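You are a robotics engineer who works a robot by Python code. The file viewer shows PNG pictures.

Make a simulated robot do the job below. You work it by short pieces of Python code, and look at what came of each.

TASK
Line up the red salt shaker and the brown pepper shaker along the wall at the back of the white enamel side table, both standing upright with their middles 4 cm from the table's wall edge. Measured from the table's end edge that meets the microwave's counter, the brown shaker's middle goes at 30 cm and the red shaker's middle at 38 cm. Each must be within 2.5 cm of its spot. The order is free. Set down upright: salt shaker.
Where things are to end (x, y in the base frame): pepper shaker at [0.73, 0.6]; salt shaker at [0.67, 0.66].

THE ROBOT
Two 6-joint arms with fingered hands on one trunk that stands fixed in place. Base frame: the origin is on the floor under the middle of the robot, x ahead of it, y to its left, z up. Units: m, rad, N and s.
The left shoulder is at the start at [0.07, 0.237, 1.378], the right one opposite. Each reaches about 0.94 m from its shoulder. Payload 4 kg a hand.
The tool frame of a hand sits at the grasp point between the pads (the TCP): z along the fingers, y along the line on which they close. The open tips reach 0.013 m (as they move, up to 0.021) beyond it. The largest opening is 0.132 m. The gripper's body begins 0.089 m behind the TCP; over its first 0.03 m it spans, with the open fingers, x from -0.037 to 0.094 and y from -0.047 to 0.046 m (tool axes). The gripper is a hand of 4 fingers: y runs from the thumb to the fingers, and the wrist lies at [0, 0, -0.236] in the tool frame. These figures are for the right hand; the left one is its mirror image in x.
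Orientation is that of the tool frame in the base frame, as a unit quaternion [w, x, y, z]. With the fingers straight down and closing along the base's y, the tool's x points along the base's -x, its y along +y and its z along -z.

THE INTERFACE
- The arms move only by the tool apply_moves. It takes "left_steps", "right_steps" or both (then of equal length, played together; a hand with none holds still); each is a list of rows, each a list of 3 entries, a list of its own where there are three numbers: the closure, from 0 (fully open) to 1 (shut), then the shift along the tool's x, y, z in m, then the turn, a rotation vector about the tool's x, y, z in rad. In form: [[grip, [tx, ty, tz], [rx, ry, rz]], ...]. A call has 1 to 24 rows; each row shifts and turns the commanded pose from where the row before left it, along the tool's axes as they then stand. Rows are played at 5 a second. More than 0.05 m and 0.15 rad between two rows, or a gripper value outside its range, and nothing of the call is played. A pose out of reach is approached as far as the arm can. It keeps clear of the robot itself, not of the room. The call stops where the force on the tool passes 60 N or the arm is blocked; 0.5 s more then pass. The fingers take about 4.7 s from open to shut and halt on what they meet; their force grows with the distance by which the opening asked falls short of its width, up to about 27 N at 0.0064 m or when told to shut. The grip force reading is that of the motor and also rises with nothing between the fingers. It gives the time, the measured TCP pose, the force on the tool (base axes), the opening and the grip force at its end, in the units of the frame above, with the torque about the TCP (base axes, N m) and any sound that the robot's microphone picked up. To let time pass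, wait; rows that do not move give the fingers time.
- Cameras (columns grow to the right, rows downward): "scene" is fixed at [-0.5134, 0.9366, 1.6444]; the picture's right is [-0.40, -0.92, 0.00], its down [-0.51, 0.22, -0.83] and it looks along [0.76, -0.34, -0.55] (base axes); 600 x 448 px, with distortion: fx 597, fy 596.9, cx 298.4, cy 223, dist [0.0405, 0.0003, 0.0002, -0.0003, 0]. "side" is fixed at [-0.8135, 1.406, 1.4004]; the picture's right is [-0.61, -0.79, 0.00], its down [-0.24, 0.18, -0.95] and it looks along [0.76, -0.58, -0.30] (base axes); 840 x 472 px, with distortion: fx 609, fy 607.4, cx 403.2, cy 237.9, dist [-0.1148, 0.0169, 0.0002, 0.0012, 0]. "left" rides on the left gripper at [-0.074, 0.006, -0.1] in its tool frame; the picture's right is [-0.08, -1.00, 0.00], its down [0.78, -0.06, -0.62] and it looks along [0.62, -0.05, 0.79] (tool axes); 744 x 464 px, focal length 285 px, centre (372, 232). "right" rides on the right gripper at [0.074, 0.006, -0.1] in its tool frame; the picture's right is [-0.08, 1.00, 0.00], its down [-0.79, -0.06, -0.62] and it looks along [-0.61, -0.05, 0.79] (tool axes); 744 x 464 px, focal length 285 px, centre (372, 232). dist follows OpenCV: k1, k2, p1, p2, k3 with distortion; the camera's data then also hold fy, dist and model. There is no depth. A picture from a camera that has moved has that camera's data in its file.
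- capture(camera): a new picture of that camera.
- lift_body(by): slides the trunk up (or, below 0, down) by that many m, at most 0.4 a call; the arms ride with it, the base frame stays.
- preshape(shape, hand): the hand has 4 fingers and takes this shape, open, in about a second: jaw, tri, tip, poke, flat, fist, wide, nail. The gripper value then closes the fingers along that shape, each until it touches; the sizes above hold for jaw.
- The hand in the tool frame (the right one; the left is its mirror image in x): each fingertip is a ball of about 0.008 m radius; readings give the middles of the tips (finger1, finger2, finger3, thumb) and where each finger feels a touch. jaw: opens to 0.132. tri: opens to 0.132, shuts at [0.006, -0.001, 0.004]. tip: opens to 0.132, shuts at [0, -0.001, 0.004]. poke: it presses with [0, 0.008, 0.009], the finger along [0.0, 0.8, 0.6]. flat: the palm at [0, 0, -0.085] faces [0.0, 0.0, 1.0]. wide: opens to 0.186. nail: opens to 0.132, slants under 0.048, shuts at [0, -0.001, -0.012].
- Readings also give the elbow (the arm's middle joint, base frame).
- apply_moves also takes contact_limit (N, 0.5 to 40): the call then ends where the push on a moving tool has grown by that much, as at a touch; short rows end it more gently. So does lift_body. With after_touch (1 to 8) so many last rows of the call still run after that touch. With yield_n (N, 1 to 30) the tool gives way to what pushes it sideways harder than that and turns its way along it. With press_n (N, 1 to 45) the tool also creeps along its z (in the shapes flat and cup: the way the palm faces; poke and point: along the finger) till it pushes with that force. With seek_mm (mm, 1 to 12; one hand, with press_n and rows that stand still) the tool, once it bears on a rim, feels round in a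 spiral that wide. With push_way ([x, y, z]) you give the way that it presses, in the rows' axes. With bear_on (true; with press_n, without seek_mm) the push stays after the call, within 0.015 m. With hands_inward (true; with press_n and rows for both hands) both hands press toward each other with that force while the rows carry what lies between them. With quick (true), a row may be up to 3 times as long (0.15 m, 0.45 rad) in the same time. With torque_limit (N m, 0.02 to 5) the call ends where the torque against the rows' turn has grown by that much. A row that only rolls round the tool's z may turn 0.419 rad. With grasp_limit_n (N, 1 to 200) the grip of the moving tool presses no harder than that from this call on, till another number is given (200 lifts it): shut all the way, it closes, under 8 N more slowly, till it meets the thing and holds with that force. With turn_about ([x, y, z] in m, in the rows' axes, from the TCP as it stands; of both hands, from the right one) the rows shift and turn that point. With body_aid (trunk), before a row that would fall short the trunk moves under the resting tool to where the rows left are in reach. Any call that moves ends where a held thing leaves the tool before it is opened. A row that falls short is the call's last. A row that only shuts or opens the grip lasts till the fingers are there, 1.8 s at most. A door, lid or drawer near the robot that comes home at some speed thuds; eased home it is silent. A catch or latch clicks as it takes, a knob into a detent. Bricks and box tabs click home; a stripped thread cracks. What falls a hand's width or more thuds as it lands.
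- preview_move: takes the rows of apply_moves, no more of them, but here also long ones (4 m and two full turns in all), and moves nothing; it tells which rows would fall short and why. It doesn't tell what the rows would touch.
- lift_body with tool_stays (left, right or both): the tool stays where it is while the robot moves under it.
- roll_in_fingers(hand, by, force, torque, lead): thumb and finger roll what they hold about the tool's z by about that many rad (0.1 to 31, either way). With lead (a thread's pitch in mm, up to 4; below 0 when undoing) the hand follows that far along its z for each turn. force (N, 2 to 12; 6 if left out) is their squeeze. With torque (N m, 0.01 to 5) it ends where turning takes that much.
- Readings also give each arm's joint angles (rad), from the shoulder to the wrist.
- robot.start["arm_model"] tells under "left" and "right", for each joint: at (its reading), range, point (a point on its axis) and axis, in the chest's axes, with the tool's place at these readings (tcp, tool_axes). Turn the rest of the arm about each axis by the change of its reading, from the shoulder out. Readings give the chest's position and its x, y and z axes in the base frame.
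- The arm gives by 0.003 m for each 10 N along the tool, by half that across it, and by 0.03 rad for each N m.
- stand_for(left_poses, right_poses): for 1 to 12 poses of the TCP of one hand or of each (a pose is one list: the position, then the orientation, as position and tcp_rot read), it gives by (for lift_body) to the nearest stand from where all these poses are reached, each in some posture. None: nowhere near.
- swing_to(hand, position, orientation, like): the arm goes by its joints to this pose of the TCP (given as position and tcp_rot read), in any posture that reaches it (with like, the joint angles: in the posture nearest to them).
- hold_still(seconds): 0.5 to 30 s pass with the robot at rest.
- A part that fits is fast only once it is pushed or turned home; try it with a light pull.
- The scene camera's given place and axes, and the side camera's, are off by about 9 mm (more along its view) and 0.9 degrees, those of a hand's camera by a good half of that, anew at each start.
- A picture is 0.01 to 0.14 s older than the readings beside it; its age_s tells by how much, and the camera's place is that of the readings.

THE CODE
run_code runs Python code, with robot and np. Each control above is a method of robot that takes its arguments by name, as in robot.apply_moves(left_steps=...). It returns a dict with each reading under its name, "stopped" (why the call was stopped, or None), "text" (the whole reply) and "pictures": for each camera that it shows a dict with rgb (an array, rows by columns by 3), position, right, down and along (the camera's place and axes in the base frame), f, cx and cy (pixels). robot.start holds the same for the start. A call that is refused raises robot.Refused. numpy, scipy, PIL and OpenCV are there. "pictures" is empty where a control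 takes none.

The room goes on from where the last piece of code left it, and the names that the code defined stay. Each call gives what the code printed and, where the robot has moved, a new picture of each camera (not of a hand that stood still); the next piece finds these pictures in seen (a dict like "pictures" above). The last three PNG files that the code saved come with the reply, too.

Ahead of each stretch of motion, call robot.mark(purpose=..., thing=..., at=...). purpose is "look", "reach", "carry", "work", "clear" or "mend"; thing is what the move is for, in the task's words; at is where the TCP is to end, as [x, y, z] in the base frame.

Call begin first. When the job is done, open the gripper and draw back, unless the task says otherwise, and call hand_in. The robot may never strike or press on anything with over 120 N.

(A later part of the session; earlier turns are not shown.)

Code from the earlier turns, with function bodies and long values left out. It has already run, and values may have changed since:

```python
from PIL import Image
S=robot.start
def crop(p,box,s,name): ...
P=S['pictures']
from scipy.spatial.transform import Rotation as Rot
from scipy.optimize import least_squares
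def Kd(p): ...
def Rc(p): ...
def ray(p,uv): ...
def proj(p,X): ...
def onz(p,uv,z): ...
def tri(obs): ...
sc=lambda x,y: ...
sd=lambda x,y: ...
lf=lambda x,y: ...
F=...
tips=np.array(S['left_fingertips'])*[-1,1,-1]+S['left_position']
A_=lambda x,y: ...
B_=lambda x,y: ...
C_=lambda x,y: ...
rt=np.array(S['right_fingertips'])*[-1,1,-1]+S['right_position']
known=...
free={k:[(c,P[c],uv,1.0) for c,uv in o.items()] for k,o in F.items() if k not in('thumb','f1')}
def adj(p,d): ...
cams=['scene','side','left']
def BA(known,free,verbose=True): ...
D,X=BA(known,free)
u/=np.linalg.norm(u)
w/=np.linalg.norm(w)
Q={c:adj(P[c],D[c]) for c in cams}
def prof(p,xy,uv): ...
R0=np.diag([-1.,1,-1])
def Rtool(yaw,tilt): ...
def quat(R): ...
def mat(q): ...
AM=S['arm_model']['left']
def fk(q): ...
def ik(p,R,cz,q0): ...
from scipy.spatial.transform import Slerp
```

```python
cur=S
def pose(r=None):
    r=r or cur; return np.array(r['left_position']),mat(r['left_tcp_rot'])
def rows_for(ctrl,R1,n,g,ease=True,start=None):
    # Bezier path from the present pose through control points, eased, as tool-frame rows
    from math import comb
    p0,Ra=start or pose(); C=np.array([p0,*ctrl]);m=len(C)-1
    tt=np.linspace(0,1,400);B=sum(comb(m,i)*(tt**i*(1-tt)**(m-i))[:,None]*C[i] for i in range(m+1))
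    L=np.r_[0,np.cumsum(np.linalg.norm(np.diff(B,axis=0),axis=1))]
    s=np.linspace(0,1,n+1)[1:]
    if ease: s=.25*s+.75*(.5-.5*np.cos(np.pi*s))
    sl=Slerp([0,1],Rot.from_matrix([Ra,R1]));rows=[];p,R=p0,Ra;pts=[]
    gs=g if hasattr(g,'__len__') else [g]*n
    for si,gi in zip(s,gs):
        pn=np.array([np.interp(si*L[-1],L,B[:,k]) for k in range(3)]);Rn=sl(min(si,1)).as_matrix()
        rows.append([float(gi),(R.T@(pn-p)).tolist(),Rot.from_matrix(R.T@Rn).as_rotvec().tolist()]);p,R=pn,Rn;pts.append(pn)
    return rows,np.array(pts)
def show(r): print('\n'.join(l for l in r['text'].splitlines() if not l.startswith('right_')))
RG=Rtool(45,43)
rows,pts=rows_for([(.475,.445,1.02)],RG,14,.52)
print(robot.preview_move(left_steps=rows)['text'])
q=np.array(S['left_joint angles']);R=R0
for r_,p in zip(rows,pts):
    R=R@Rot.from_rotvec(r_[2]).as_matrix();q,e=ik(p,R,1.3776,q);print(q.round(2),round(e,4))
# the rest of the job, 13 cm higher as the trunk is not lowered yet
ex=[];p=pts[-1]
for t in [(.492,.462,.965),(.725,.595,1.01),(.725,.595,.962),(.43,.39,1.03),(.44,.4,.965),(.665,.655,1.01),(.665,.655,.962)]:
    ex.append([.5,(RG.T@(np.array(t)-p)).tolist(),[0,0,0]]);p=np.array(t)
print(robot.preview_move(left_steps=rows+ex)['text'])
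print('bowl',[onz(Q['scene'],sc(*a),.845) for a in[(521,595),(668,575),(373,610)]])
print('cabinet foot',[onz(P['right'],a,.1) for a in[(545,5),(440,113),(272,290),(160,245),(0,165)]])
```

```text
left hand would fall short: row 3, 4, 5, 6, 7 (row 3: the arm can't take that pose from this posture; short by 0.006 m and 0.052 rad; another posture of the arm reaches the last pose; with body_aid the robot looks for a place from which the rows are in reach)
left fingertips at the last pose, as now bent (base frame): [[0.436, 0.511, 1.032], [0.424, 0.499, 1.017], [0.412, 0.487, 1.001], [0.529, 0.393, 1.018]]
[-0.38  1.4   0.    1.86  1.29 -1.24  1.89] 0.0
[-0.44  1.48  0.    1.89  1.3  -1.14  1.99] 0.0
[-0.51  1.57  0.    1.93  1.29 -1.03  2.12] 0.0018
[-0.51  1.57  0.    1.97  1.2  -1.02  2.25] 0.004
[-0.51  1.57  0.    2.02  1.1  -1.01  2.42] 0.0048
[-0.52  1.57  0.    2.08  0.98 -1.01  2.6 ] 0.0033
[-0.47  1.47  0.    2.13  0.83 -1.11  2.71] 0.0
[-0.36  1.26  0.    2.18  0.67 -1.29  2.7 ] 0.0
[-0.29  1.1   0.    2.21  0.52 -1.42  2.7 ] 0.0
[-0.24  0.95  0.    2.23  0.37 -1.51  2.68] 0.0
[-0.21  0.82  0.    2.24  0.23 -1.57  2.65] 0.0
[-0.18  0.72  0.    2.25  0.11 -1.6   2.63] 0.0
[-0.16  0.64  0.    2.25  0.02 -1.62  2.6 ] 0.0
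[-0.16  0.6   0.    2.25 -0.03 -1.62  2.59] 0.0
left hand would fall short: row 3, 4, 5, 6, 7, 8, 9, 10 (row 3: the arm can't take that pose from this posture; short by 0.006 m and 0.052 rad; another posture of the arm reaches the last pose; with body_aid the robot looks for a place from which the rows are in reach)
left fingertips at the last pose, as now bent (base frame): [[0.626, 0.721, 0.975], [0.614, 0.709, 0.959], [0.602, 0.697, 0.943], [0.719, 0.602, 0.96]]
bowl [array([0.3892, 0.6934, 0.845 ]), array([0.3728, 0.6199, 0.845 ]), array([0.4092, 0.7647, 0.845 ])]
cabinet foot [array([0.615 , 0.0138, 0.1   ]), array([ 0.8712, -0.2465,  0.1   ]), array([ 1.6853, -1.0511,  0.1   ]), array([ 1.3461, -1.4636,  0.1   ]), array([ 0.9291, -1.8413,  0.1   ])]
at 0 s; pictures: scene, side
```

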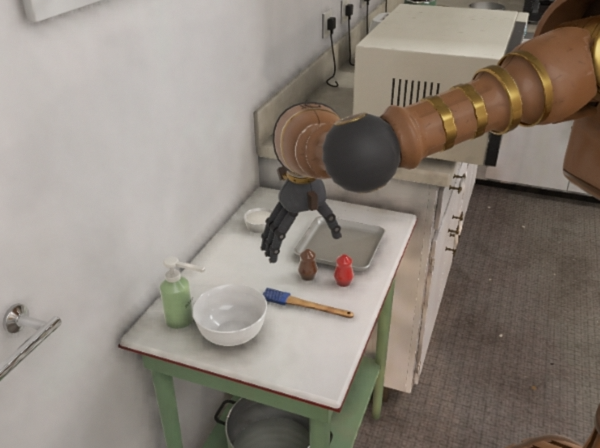

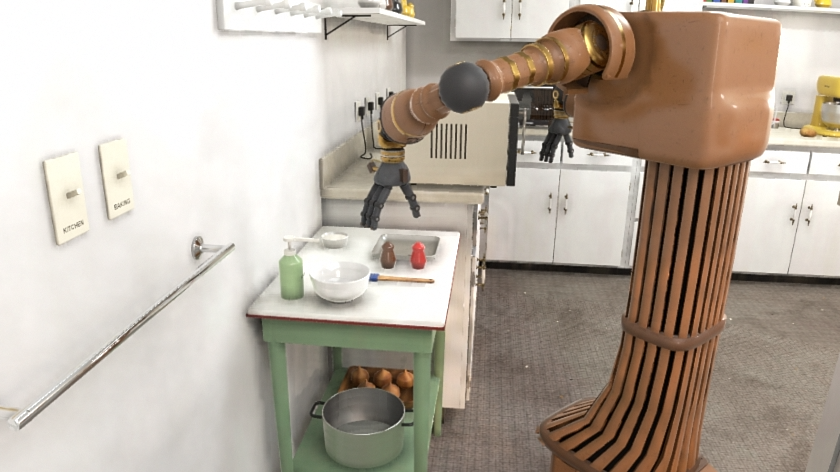

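```python
for c in [(.45,.47,.98),(.455,.46,.975)]:
    rows,pts=rows_for([c,(.475,.445,1.02)],RG,14,.52)
    print(c,robot.preview_move(left_steps=rows+ex)['text'])
    q=np.array(S['left_joint angles']);R=R0;o=[]
    for r_,p in zip(rows,pts):
        R=R@Rot.from_rotvec(r_[2]).as_matrix();q,e=ik(p,R,1.3776,q);o.append(q[1])
    print(np.round(o,2))
```

```text
(0.45, 0.47, 0.98) left hand would fall short: row 4, 5 (row 4: the arm can't take that pose from this posture; short by 0.004 m and 0.052 rad; another posture of the arm reaches the last pose; with body_aid the robot looks for a place from which the rows are in reach)
left fingertips at the last pose, as now bent (base frame): [[0.626, 0.721, 0.975], [0.614, 0.709, 0.959], [0.602, 0.697, 0.943], [0.719, 0.603, 0.96]]
[1.39 1.43 1.51 1.57 1.57 1.41 1.28 1.15 1.02 0.89 0.79 0.7  0.64 0.6 ]
(0.455, 0.46, 0.975) every row is in reach
left fingertips at the last pose, as now bent (base frame): [[0.626, 0.721, 0.975], [0.614, 0.709, 0.959], [0.602, 0.697, 0.943], [0.719, 0.603, 0.96]]
[1.39 1.42 1.47 1.49 1.44 1.35 1.23 1.1  0.98 0.86 0.76 0.68 0.63 0.6 ]
at 0 s; pictures: scene, side
```

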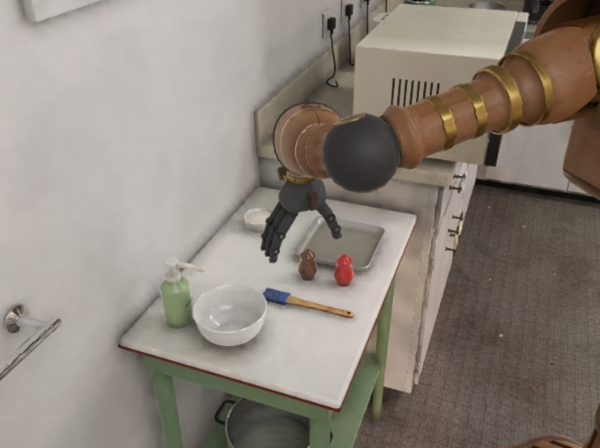

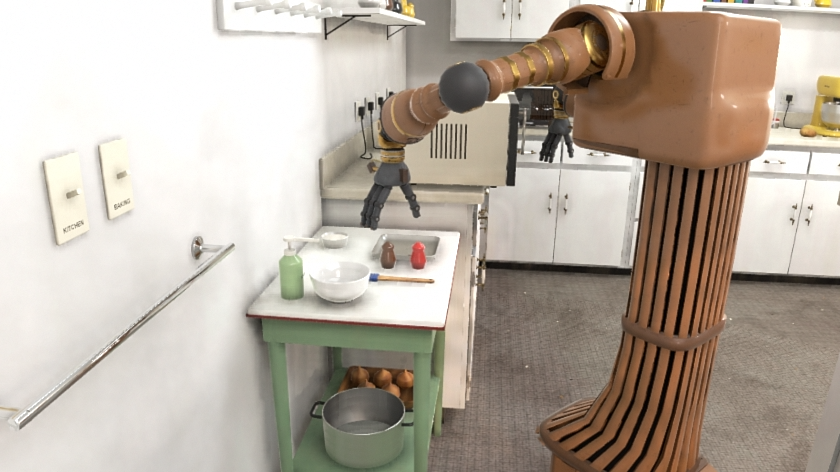

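```python
robot.mark(purpose='reach',thing='brown pepper shaker',at=[.492,.462,.836])
cur=robot.preshape(shape='tip',hand='left')
rows,pts=rows_for([(.457,.455,.975),(.475,.445,1.025)],RG,14,.52)
cur=r1=robot.apply_moves(left_steps=rows);show(cur)
if not cur['stopped'] and np.linalg.norm(pose()[0]-pts[-1])<.01:
    cur=r2=robot.lift_body(by=-.13);show(cur)
Image.fromarray(r1['pictures']['left']['rgb']).save('a.png')
```

```text
time: 4.1
left_position: [0.4737, 0.445, 1.0245]
left_tcp_rot: [0.34, -0.357, 0.859, 0.14]
left_wrist_force: [0.4, -0.8, -0.7]
left_wrist_torque: [0.0, -0.03, -0.01]
left_finger_gap: 0.064
left_grasp_force: 0.1
left_shape: tip
left_fingertips: [[-0.0224, 0.101, -0.0102], [0.0006, 0.0391, 0.0051], [0.023, 0.1005, -0.0102], [0.0008, -0.0421, 0.0041]]
left_joint angles: [-0.159, 0.618, 0.0, 2.269, -0.019, -1.63, 2.606]
left_elbow: [0.0551, 0.4455, 1.0853]
left joints allow a turn about the tool's z of: [5.585, -0.349]
trunk travel left (down, up): [-0.861, 0.079]
chest position: [0.0, -0.0011, 1.3777]
chest axes: [[1.0, 0.0001, -0.0004], [-0.0001, 1.0, 0.0003], [0.0004, -0.0003, 1.0]]
time: 6.2
left_position: [0.4729, 0.4443, 0.8955]
left_tcp_rot: [0.34, -0.357, 0.859, 0.141]
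left_wrist_force: [0.2, 0.2, 0.5]
left_wrist_torque: [0.01, -0.01, 0.0]
left_finger_gap: 0.064
left_grasp_force: 0.0
left_shape: tip
left_fingertips: [[-0.0224, 0.101, -0.0102], [0.0006, 0.0391, 0.0051], [0.023, 0.1005, -0.0102], [0.0008, -0.0421, 0.0041]]
left_joint angles: [-0.157, 0.616, 0.0, 2.269, -0.021, -1.634, 2.602]
left_elbow: [0.053, 0.4439, 0.9545]
trunk travel left (down, up): [-0.731, 0.209]
chest position: [-0.0, 0.0005, 1.2482]
chest axes: [[1.0, 0.0001, 0.0001], [-0.0001, 1.0, 0.0], [-0.0001, 0.0, 1.0]]
Traceback (most recent call last):
  File "code9", line 8, in <module>
    Image.fromarray(r1['pictures']['left']['rgb']).save('a.png')
                    ~~~~~~~~~~~~~~^^^^^^^^
KeyError: 'left'
at 6 s; pictures: scene, right, left, side
```

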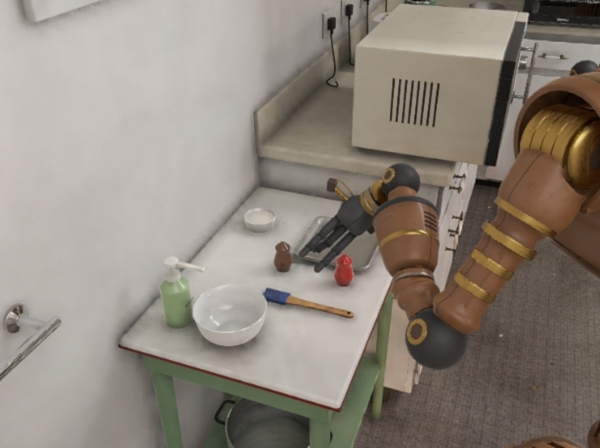

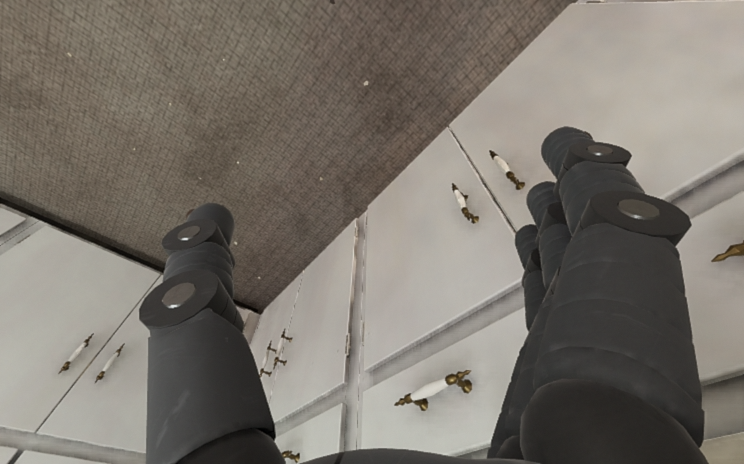

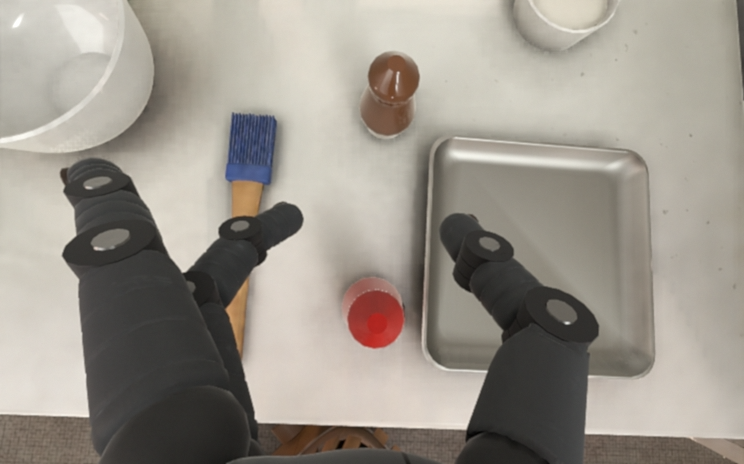

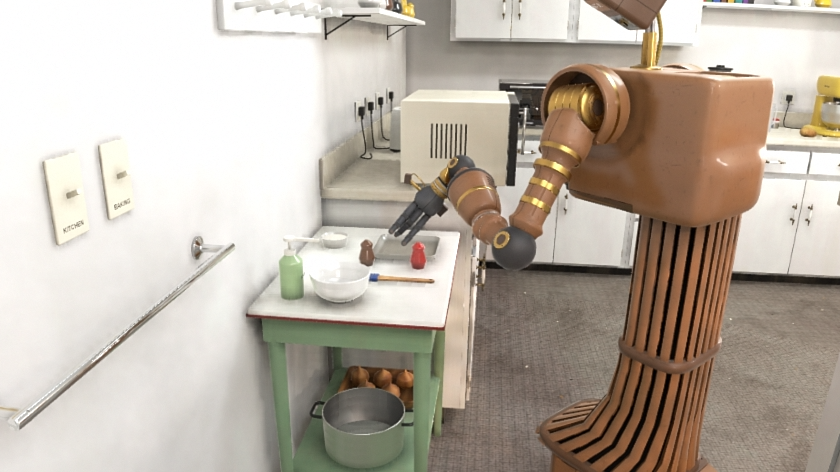

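```python
P2=dict(seen)
print({k:v for k,v in P2['left'].items() if k!='rgb'})
crop(P2['left'],(330,35,450,155),8,'a.png');crop(P2['left'],(260,185,500,365),5,'b.png');crop(P2['scene'],(255,215,375,295),10,'c.png')
p,R=pose();tips2=np.array(cur['left_fingertips'])@R.T+p;print(tips2)
for c in cams: print(c,proj(adj(P2[c],D[c]),tips2))
print(proj(adj(P2['left'],D['left']),X['redtop']))
```

```text
{'position': array([0.458 , 0.4382, 1.0186]), 'right': array([ 0.7444, -0.6654,  0.0562]), 'down': array([-0.6602, -0.7459, -0.0872]), 'along': array([ 0.0999,  0.0277, -0.9946]), 'f': 284.8, 'cx': 372.0, 'cy': 232.0, 'age_s': 0.033}
[[0.4079 0.5222 0.9182]
 [0.4473 0.474  0.8913]
 [0.3849 0.4984 0.8871]
 [0.5043 0.4162 0.892 ]]
scene [[302.8416 253.5129]
 [315.5178 248.5809]
 [317.7481 268.6533]
 [327.7201 229.2601]]
side [[391.3442 230.8236]
 [397.2023 233.4955]
 [403.9445 242.6706]
 [401.6729 224.5638]]
left [[ 94.0455 187.194 ]
 [286.0227 223.9982]
 [146.9179 275.3382]
 [459.2839 235.8956]]
[377.8046 323.9824]
at 6 s; pictures: a.png, b.png, c.png
```

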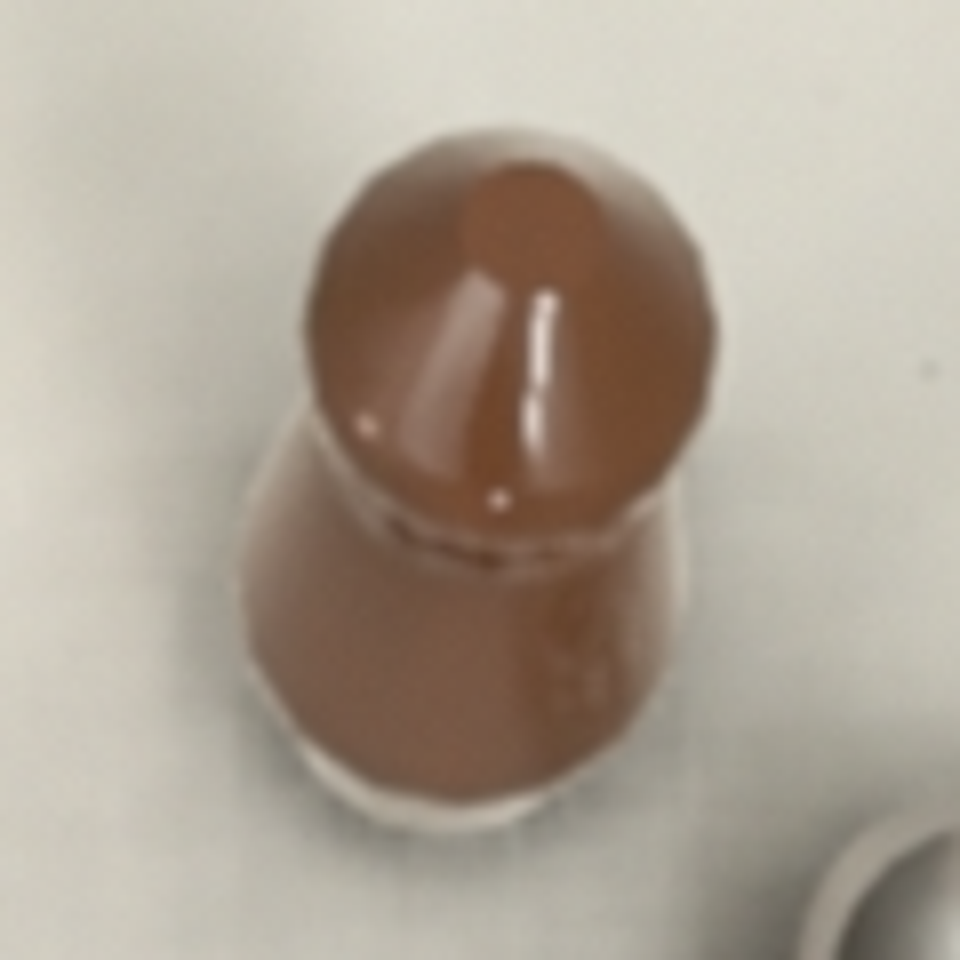

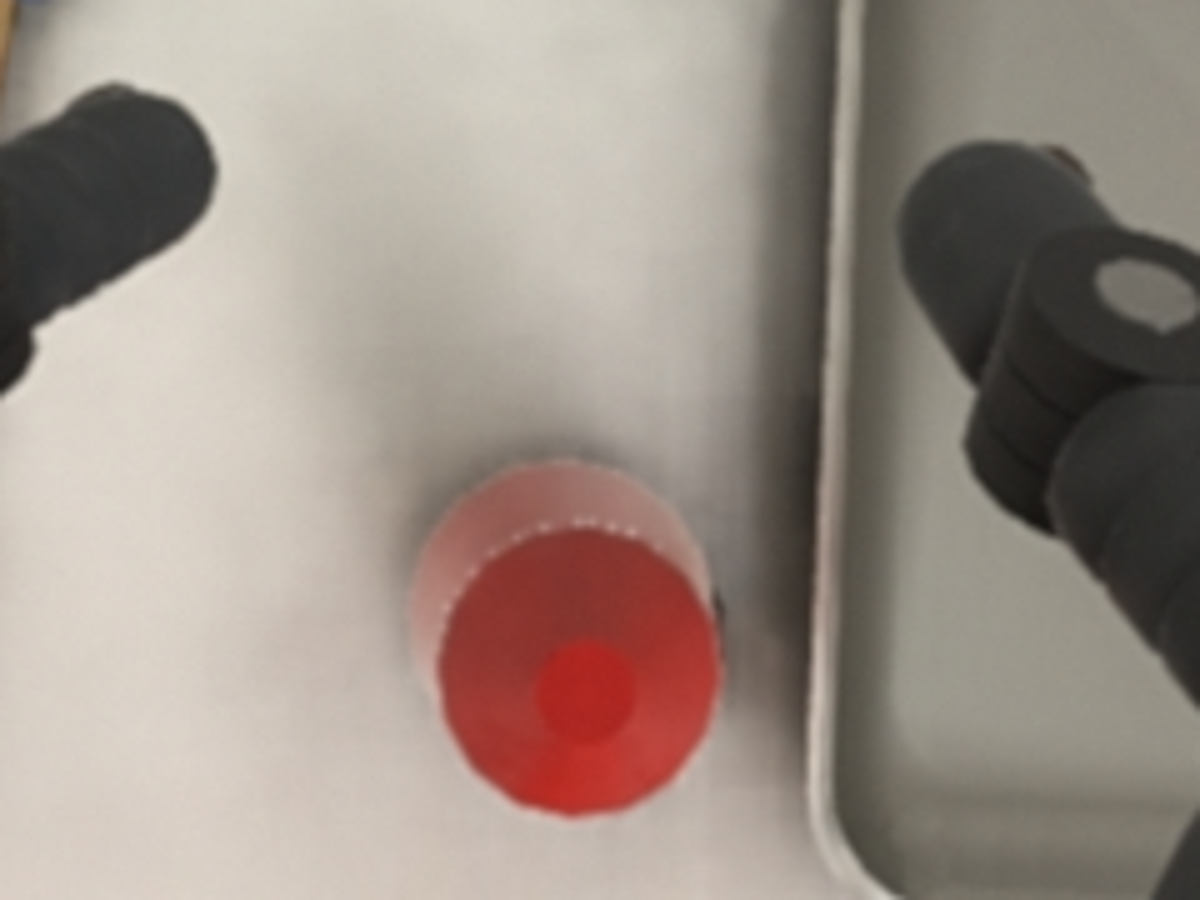

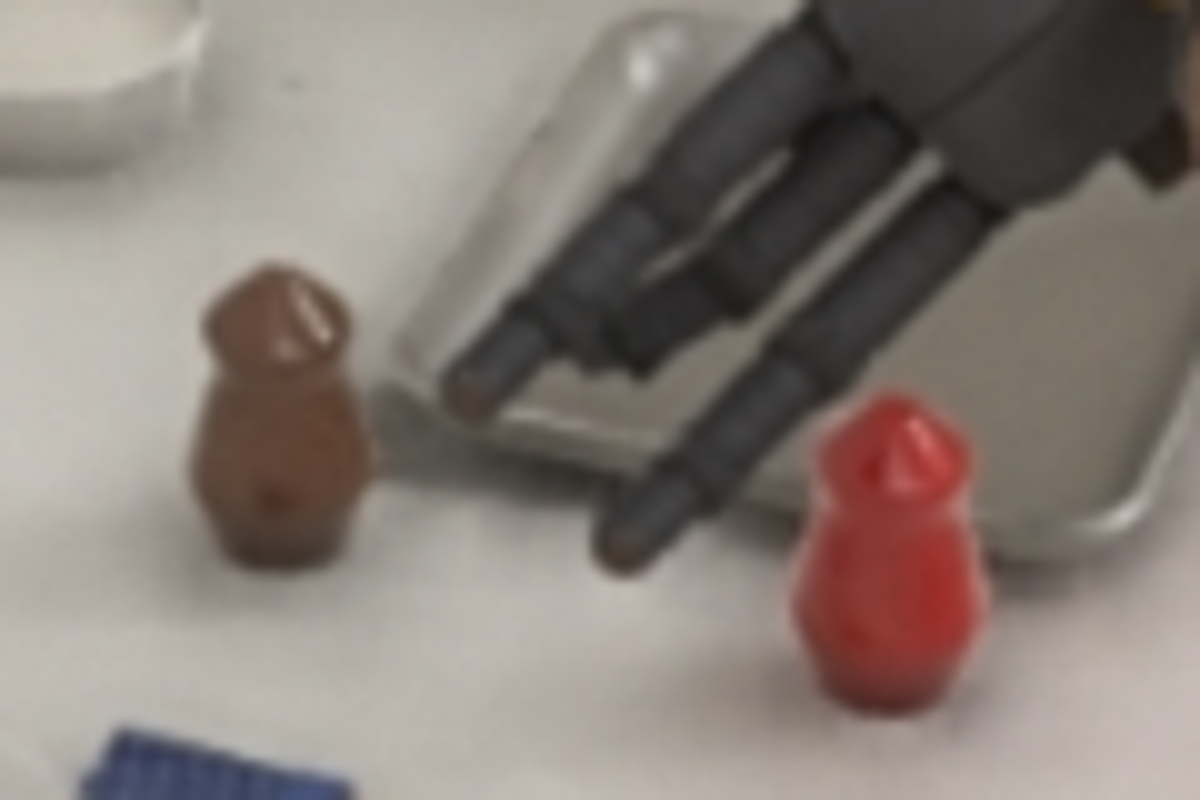

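```python
la=lambda x,y:(330+x/8-.5,35+y/8-.5)
lb=lambda x,y:(260+x/5-.5,185+y/5-.5)
s2=lambda x,y:(255+x/10-.5,215+y/10-.5)
known+=[('left',P2['left'],lb(133,174),tips2[1],1.2),('left',P2['left'],lb(992,233),tips2[3],1.2),
('scene',P2['scene'],s2(477,386),tips2[0],.8),('scene',P2['scene'],s2(628,539),tips2[2],.8)]
free['redtop'].append(('left',P2['left'],lb(586,691),1.2))
free['browntop']=[('left',P2['left'],la(533,233),1.2),('scene',P2['scene'],s2(276,274),1.),('side',P2['side'],(365.5,239.8),1.5)]
free['redrim']=[('left',P2['left'],lb(579,672),1.2),('left',P['left'],lf(630,323),1.5)]
D,X=BA(known,free)
L2=adj(P2['left'],D['left'])
zr=X['redrim'][2];print('brown rim',onz(L2,la(512,335),zr),np.linalg.norm(onz(L2,la(306,330),zr)-onz(L2,la(719,335),zr)),np.linalg.norm(onz(L2,lb(438,672),zr)-onz(L2,lb(721,672),zr)))
print('bulge',onz(L2,la(462,590),zr-.039))
u=X['c_near_wall']-X['c_far_wall'];u/=np.linalg.norm(u); w=X['c_far_front']-X['c_far_wall'];w/=np.linalg.norm(w)
print(u,w,X['c_far_wall']+.3*u+.04*w,X['c_far_wall']+.38*u+.04*w)
for a in[(736,0),(743,100)]: print('end edge',np.dot(np.array([.73,.6,.773])-onz(L2,a,.773),u))
```

```text
cost 16.896389329054248 111 [ 1.4 -0.2  0.6  0.4  0.3 -0.7 -1.3 -0.5 -0.5 -0.1  0.1 -0.   0.2 -0.1
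  0.2  0.3 -0.9 -0.9 -0.1 -0.3  0.2 -0.1  0.1  0.3  0.1 -0.  -0.3  0.7
 -0.2  0.5  0.   0.3  0.1 -0.3 -0.4  0.5  0.2 -0.3  0.2 -0.1  0.5 -0.2
 -0.2 -1.3 -0.2 -2.  -0.2  0.3  0.8  0.2  0.7  0.6  0.4  0.4  0.2  0.2
  0.1 -0.1  0.4 -0.4 -0.7  0.1 -0.2  1.1 -1.9 -1.8 -1.8 -1.   0.2  0.
  0.3 -0.3 -0.2 -0.2 -0.5  0.2  0.9 -0.6 -0.2 -0.3  0.1  0.2  0.  -0.4
 -0.4 -0.4  0.3  0.5  0.2 -0.2 -0.1  0.4  0.1  0.1 -0.2 -0.1  0.1  0.1
 -0.1 -0.1  0.3 -0.2 -0.1  0.5  0.1 -0.  -0.1 -0.2 -0.2 -0.1 -0.1]
{'scene': array([ 0.0158, -0.0024,  0.0066,  0.0018,  0.0013, -0.0062]), 'side': array([-0.014 , -0.005 , -0.0055, -0.0006,  0.0004, -0.0002]), 'left': array([ 0.0011, -0.0008,  0.0011,  0.001 , -0.0027, -0.0051])}
redtop [0.4435 0.4037 0.856 ] [0.0007 0.0009 0.0015]
browntop [0.5585 0.5129 0.8561] [0.0013 0.0011 0.0016]
hole [0.3333 0.4479 0.7899] [0.0014 0.0013 0.0019]
c_near_front [0.1264 0.5761 0.7726] [0.0021 0.0016 0.0018]
c_near_wall [0.4602 0.9148 0.7723] [0.0037 0.0022 0.0023]
c_far_wall [0.9641 0.4162 0.7726] [0.0065 0.0038 0.0025]
c_far_front [0.6308 0.0785 0.7728] [0.0054 0.0045 0.0025]
bowl_small [0.7465 0.4972 0.8106] [0.0123 0.0059 0.0069]
soap [0.4735 0.7841 0.9366] [0.0075 0.0029 0.0044]
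redrim [0.4437 0.4025 0.8411] [0.0009 0.0015 0.0041]
brown rim [0.5604 0.5143 0.8411] 0.03540409875816079 0.03567686739468709
bulge [0.5594 0.5133 0.8021]
[-0.7108  0.7034 -0.0004] [-0.7024 -0.7118  0.0003] [0.7227 0.5987 0.7725] [0.6659 0.655  0.7725]
end edge 0.2983797408388312
end edge 0.2980898993124951
at 6 s; pictures: none, as the robot has not moved
```

```python
TIP=np.array([.0005,-.0015,.0046]);zt=RG[:,2]
gB=np.array([.5595,.5135,.830])-RG@TIP
robot.mark(purpose='reach',thing='brown pepper shaker',at=gB.round(4).tolist())
rows,pts=rows_for([gB-.055*zt],RG,1,.52) if False else rows_for([gB-.055*zt,gB],RG,10,.54)
cur=robot.apply_moves(left_steps=rows);show(cur);print(gB)
```

```text
time: 8.9
left_position: [0.5566, 0.5124, 0.8341]
left_tcp_rot: [0.34, -0.355, 0.86, 0.14]
left_wrist_force: [-0.6, -0.3, 0.4]
left_wrist_torque: [0.01, 0.02, 0.0]
left_finger_gap: 0.061
left_grasp_force: 0.0
left_shape: tip
left_fingertips: [[-0.0235, 0.103, -0.0116], [-0.0003, 0.0378, 0.0057], [0.0228, 0.1033, -0.0122], [-0.0001, -0.0403, 0.0039]]
left_joint angles: [0.016, 0.579, 0.0, 1.848, 0.002, -1.356, 2.501]
left_elbow: [0.1069, 0.434, 0.9473]
left joints allow a turn about the tool's z of: [5.411, -0.349]
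trunk travel left (down, up): [-0.731, 0.209]
chest position: [0.0004, 0.0005, 1.2482]
chest axes: [[1.0, 0.0001, -0.0003], [-0.0001, 1.0, 0.0], [0.0003, 0.0, 1.0]]
[0.5565 0.5126 0.8337]
at 9 s; pictures: scene, left, side
```

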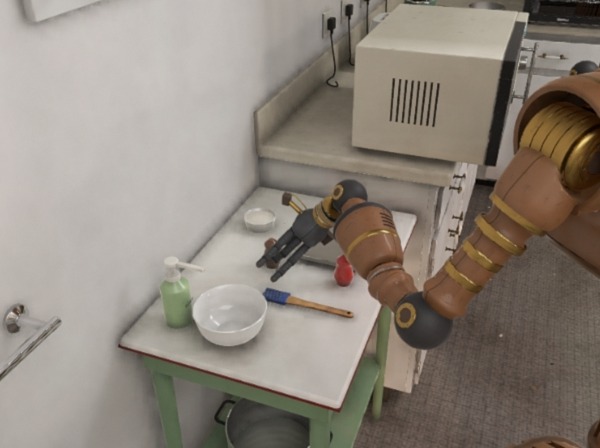

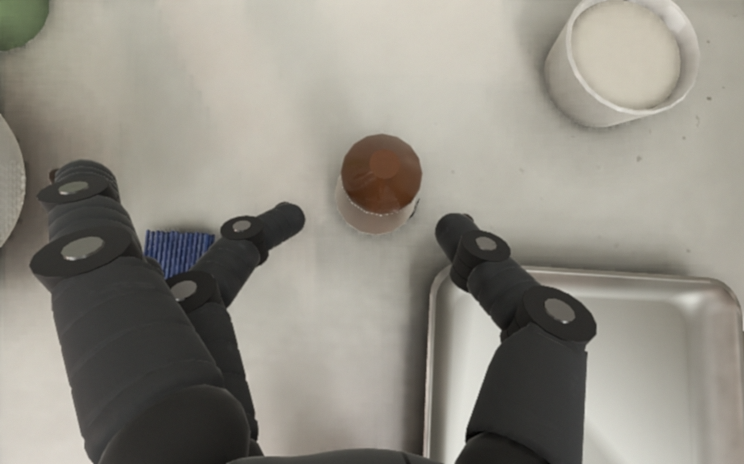

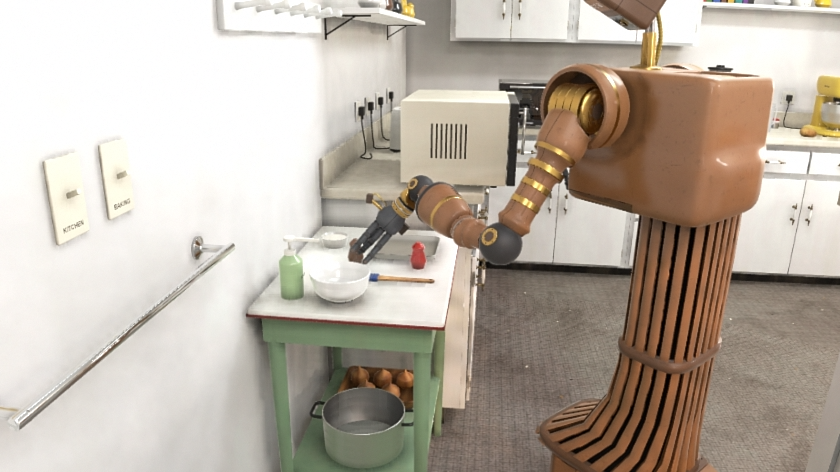

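```python
P3=dict(seen)
c1=robot.capture(camera='left');print(c1['text'][:200])
robot.hold_still(seconds=.6)
c2=robot.capture(camera='left');print(c2['text'][:200])
P3b=c2['pictures']['left']
ims=[np.array(Image.fromarray(p['rgb']).crop((320,120,440,250)).resize((600,650),Image.BICUBIC)) for p in(P3['left'],P3b)]
Image.fromarray(np.hstack(ims)).save('a.png')
crop(P3['scene'],(235,195,355,295),8,'b.png')
L3=adj(P3b,D['left']);print(proj(L3,X['browntop']),onz(L3,(383.5,163),.856),onz(L3,(381.5,173.5),.841))
```

```text
taken
taken
[375.8959 220.2431] [0.5754 0.5274 0.856 ] [0.5761 0.5273 0.841 ]
at 10 s; pictures: scene, side, a.png, b.png
```

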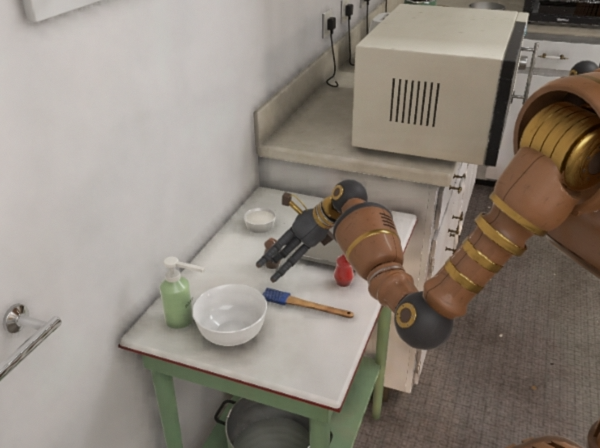

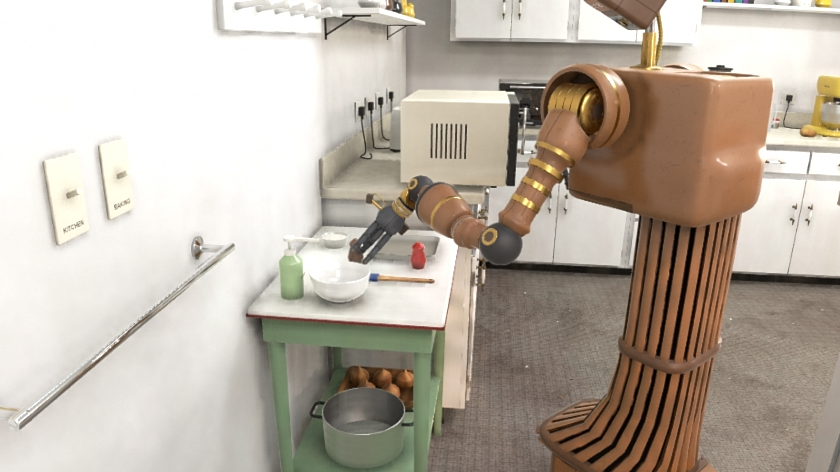

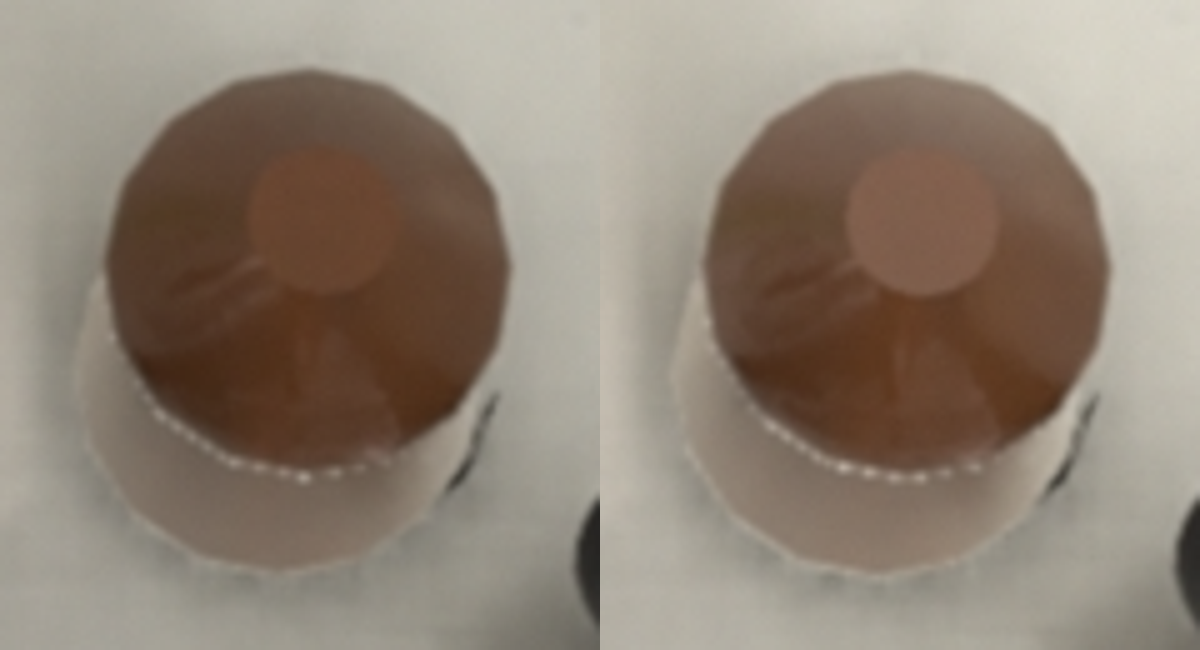

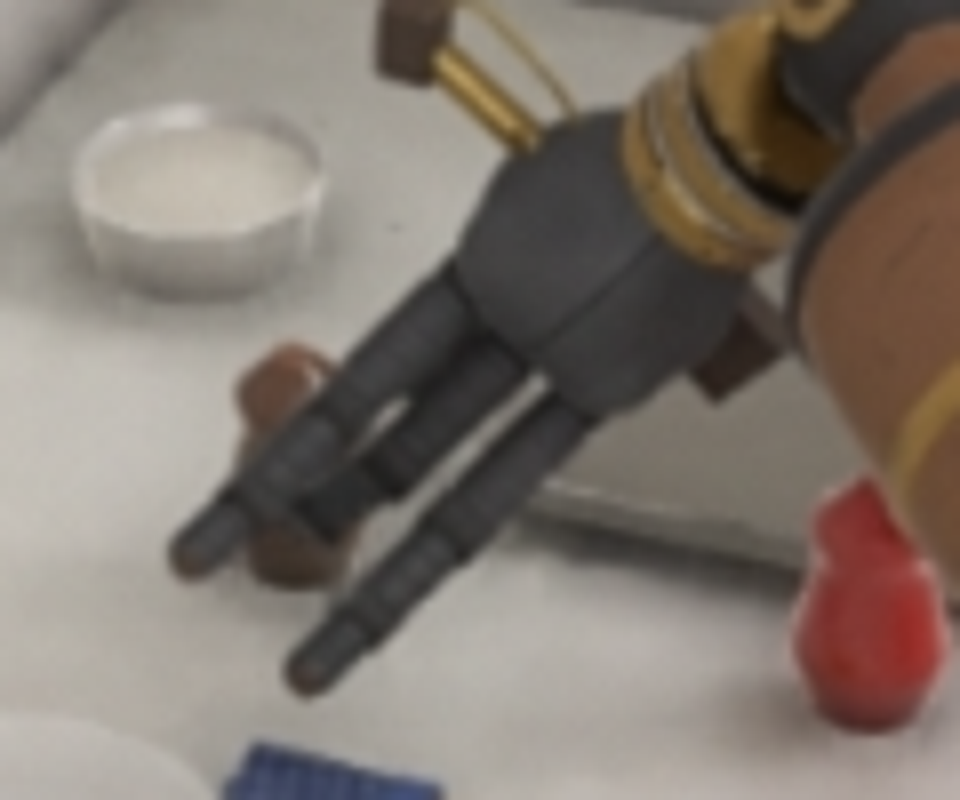

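```python
gB=np.array([.5758,.5274,.830])-RG@TIP
robot.mark(purpose='reach',thing='brown pepper shaker',at=gB.round(4).tolist())
rows,pts=rows_for([gB],RG,4,.62)
cur=robot.apply_moves(left_steps=rows,grasp_limit_n=8);show(cur);print(gB)
def look(name='a.png'):
    pc=robot.capture(camera='left')['pictures']['left'];crop(pc,(280,150,470,300),5,name);return adj(pc,D['left'])
lk=lambda x,y:(280+x/5-.5,150+y/5-.5)
L4=look()
```

```text
time: 10.8
left_position: [0.573, 0.5263, 0.8338]
left_tcp_rot: [0.338, -0.356, 0.86, 0.14]
left_wrist_force: [-0.5, -0.4, 0.6]
left_wrist_torque: [0.01, 0.01, -0.01]
left_finger_gap: 0.0505
left_grasp_force: 0.1
left_shape: tip
left_fingertips: [[-0.0227, 0.1004, -0.0099], [-0.0001, 0.0329, 0.005], [0.0229, 0.101, -0.0108], [0.0, -0.0342, 0.0039]]
left_joint angles: [0.066, 0.583, 0.0, 1.775, 0.017, -1.325, 2.475]
left_elbow: [0.1201, 0.4369, 0.9529]
left joints allow a turn about the tool's z of: [5.411, -0.524]
trunk travel left (down, up): [-0.731, 0.209]
chest position: [0.0005, 0.0004, 1.2481]
chest axes: [[1.0, 0.0001, -0.0004], [-0.0001, 1.0, 0.0001], [0.0004, -0.0001, 1.0]]
[0.5728 0.5265 0.8337]
at 11 s; pictures: scene, left, side, a.png
```

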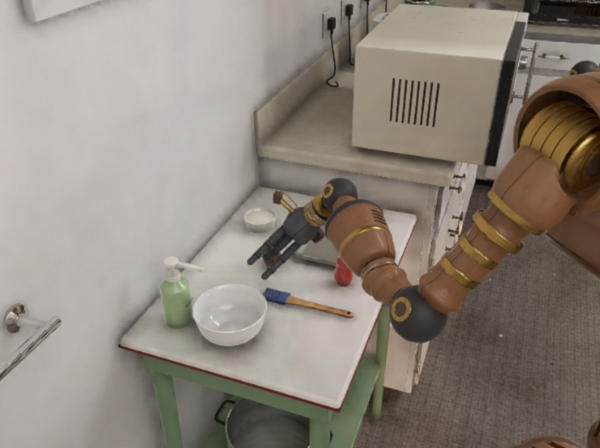

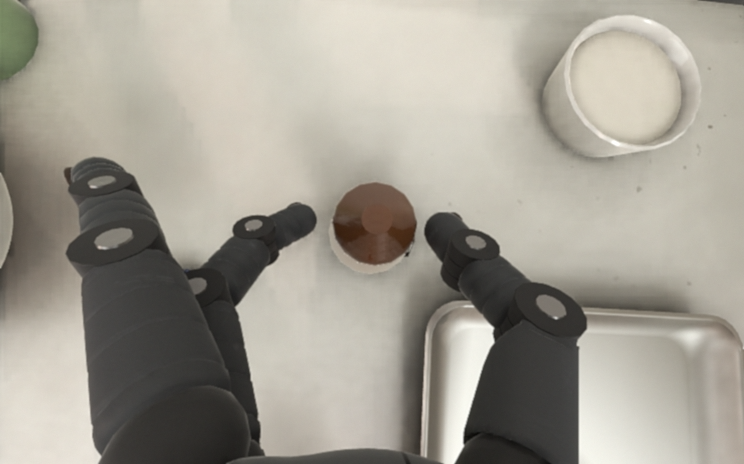

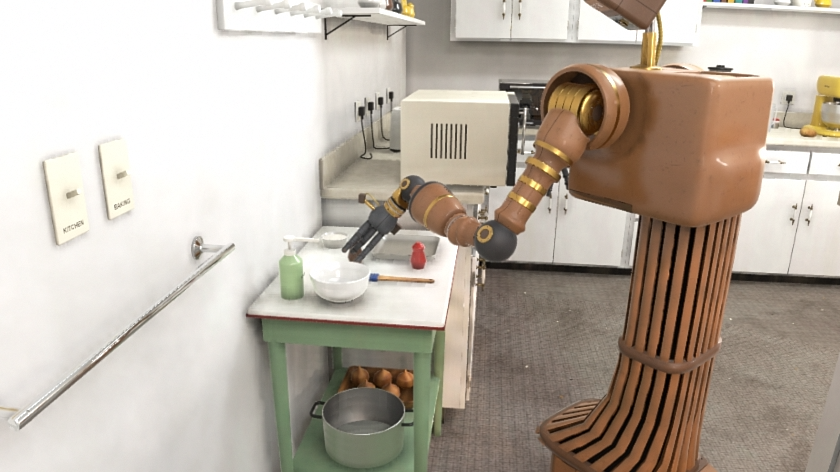

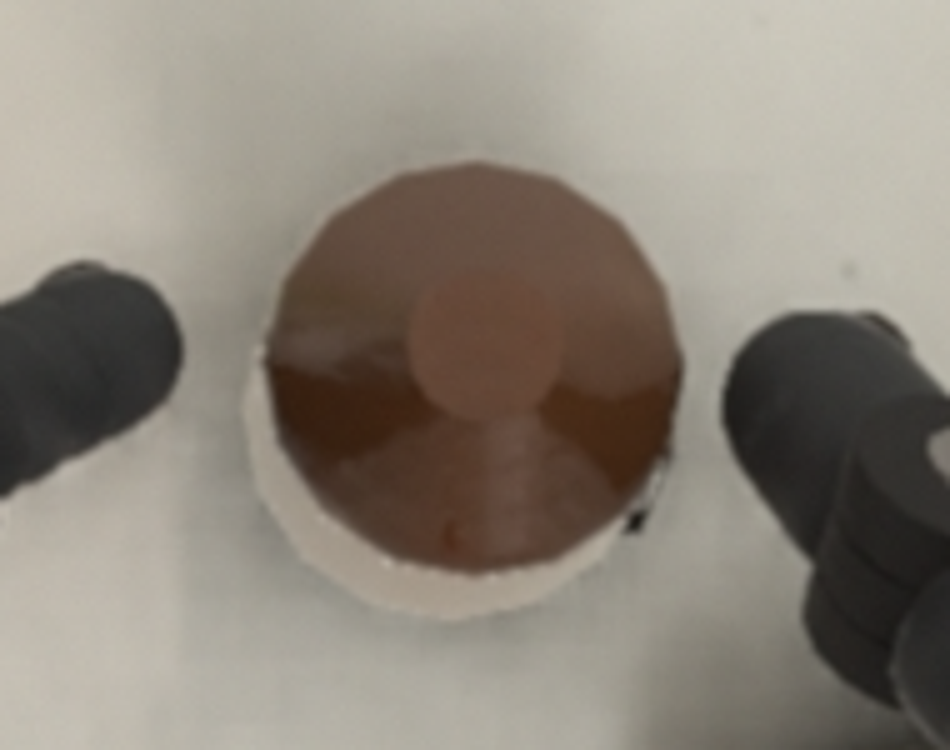

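```python
Z=[0,0,0]
cur=robot.apply_moves(left_steps=[[1,Z,Z]],grasp_limit_n=8);show(cur)
L5=look()
```

```text
time: 12.5
left_position: [0.573, 0.5265, 0.8335]
left_tcp_rot: [0.339, -0.356, 0.859, 0.14]
left_wrist_force: [-0.4, 0.9, 1.0]
left_mean force: [-0.06, -0.17, 0.06]
left_wrist_torque: [0.03, 0.02, -0.01]
left_finger_gap: 0.0295
left_grasp_force: 7.9
left_shape: tip
left_fingertips: [[-0.0232, 0.0926, -0.0043], [-0.0005, 0.0226, 0.005], [0.0233, 0.0902, -0.002], [0.0008, -0.0238, 0.0028]]
left_touch: [-, [0.0008, 0.0172, 0.0052], -, [0.0003, -0.0172, 0.0026]]
left_joint angles: [0.066, 0.583, 0.0, 1.775, 0.016, -1.325, 2.475]
left_elbow: [0.1201, 0.4369, 0.9529]
left joints allow a turn about the tool's z of: [5.411, -0.524]
trunk travel left (down, up): [-0.731, 0.209]
chest position: [0.0003, 0.0005, 1.2482]
chest axes: [[1.0, 0.0001, -0.0003], [-0.0001, 1.0, 0.0], [0.0003, 0.0, 1.0]]
at 12 s; pictures: scene, left, side, a.png
```

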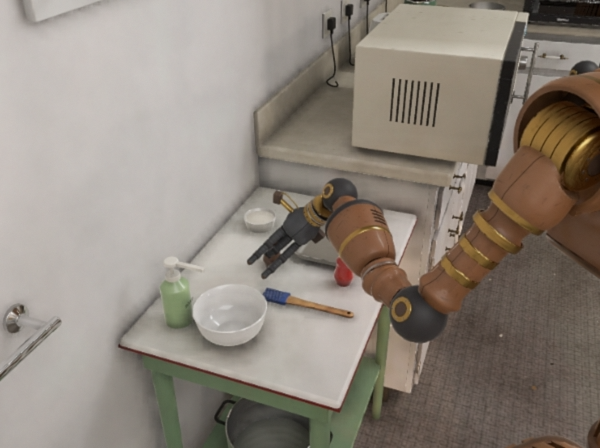

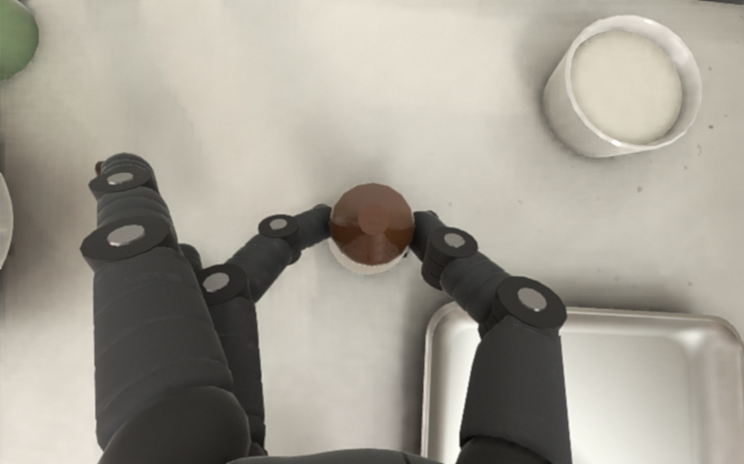

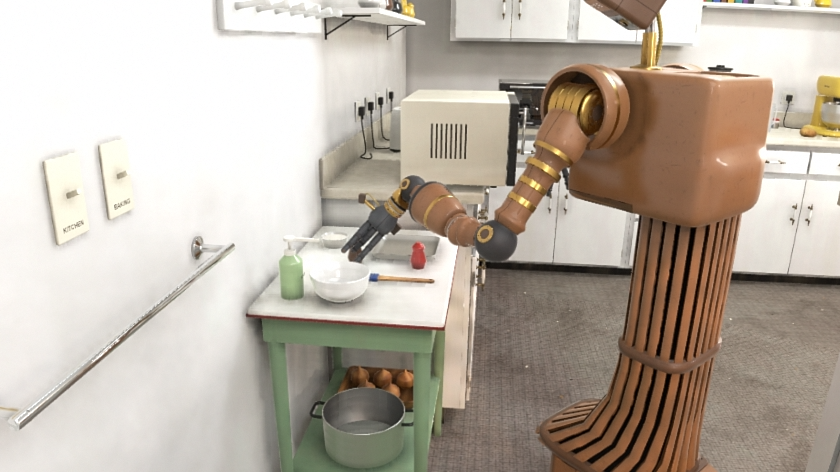

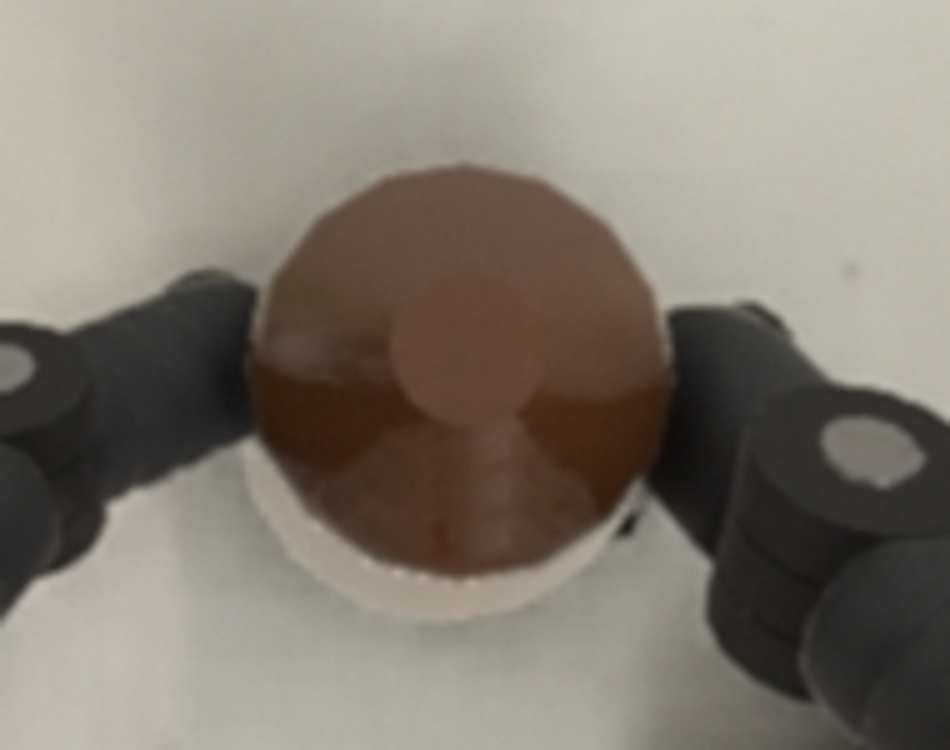

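```python
pg,_=pose();offB=np.r_[onz(L5,lk(461,371),.841)[:2]-pg[:2],0];print(offB,'small bowl',onz(L5,(634,81),.812),onz(L5,(563,75),.812))
tB=np.array([.726,.598,pg[2]])-offB
robot.mark(purpose='carry',thing='brown pepper shaker',at=tB.round(4).tolist())
up=np.array([0,0,1.]);wv=np.array([-.7071,-.7071,0])
rows,pts=rows_for([pg+.06*up,tB+.06*up+.025*wv,tB+.014*up+.003*wv],RG,15,1)
cur=robot.apply_moves(left_steps=rows);show(cur);print(pts[-1])
L6=look()
```

```text
[0.0022 0.0027 0.    ] small bowl [0.7514 0.4909 0.812 ] [0.7206 0.5215 0.812 ]
time: 16.4
left_position: [0.7217, 0.5946, 0.8451]
left_tcp_rot: [0.338, -0.356, 0.86, 0.139]
left_wrist_force: [0.1, 0.2, -0.9]
left_wrist_torque: [-0.01, 0.01, 0.01]
left_finger_gap: 0.0295
left_grasp_force: 8.4
left_shape: tip
left_fingertips: [[-0.0242, 0.0781, 0.0043], [-0.0005, 0.0226, 0.005], [0.0229, 0.0778, 0.0039], [0.0008, -0.0238, 0.0028]]
left_touch: [-, [0.001, 0.017, 0.0055], -, [0.0001, -0.0173, 0.0031]]
left_joint angles: [0.595, 0.461, 0.0, 1.079, -0.045, -1.089, 2.218]
left_elbow: [0.2752, 0.3945, 0.9996]
left joints allow a turn about the tool's z of: [5.236, -0.698]
trunk travel left (down, up): [-0.731, 0.209]
chest position: [-0.0003, 0.0002, 1.2469]
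chest axes: [[1.0, 0.0001, -0.0005], [-0.0001, 1.0, -0.0001], [0.0005, 0.0001, 1.0]]
[0.7216 0.5932 0.8475]
at 16 s; pictures: scene, left, side, a.png
```

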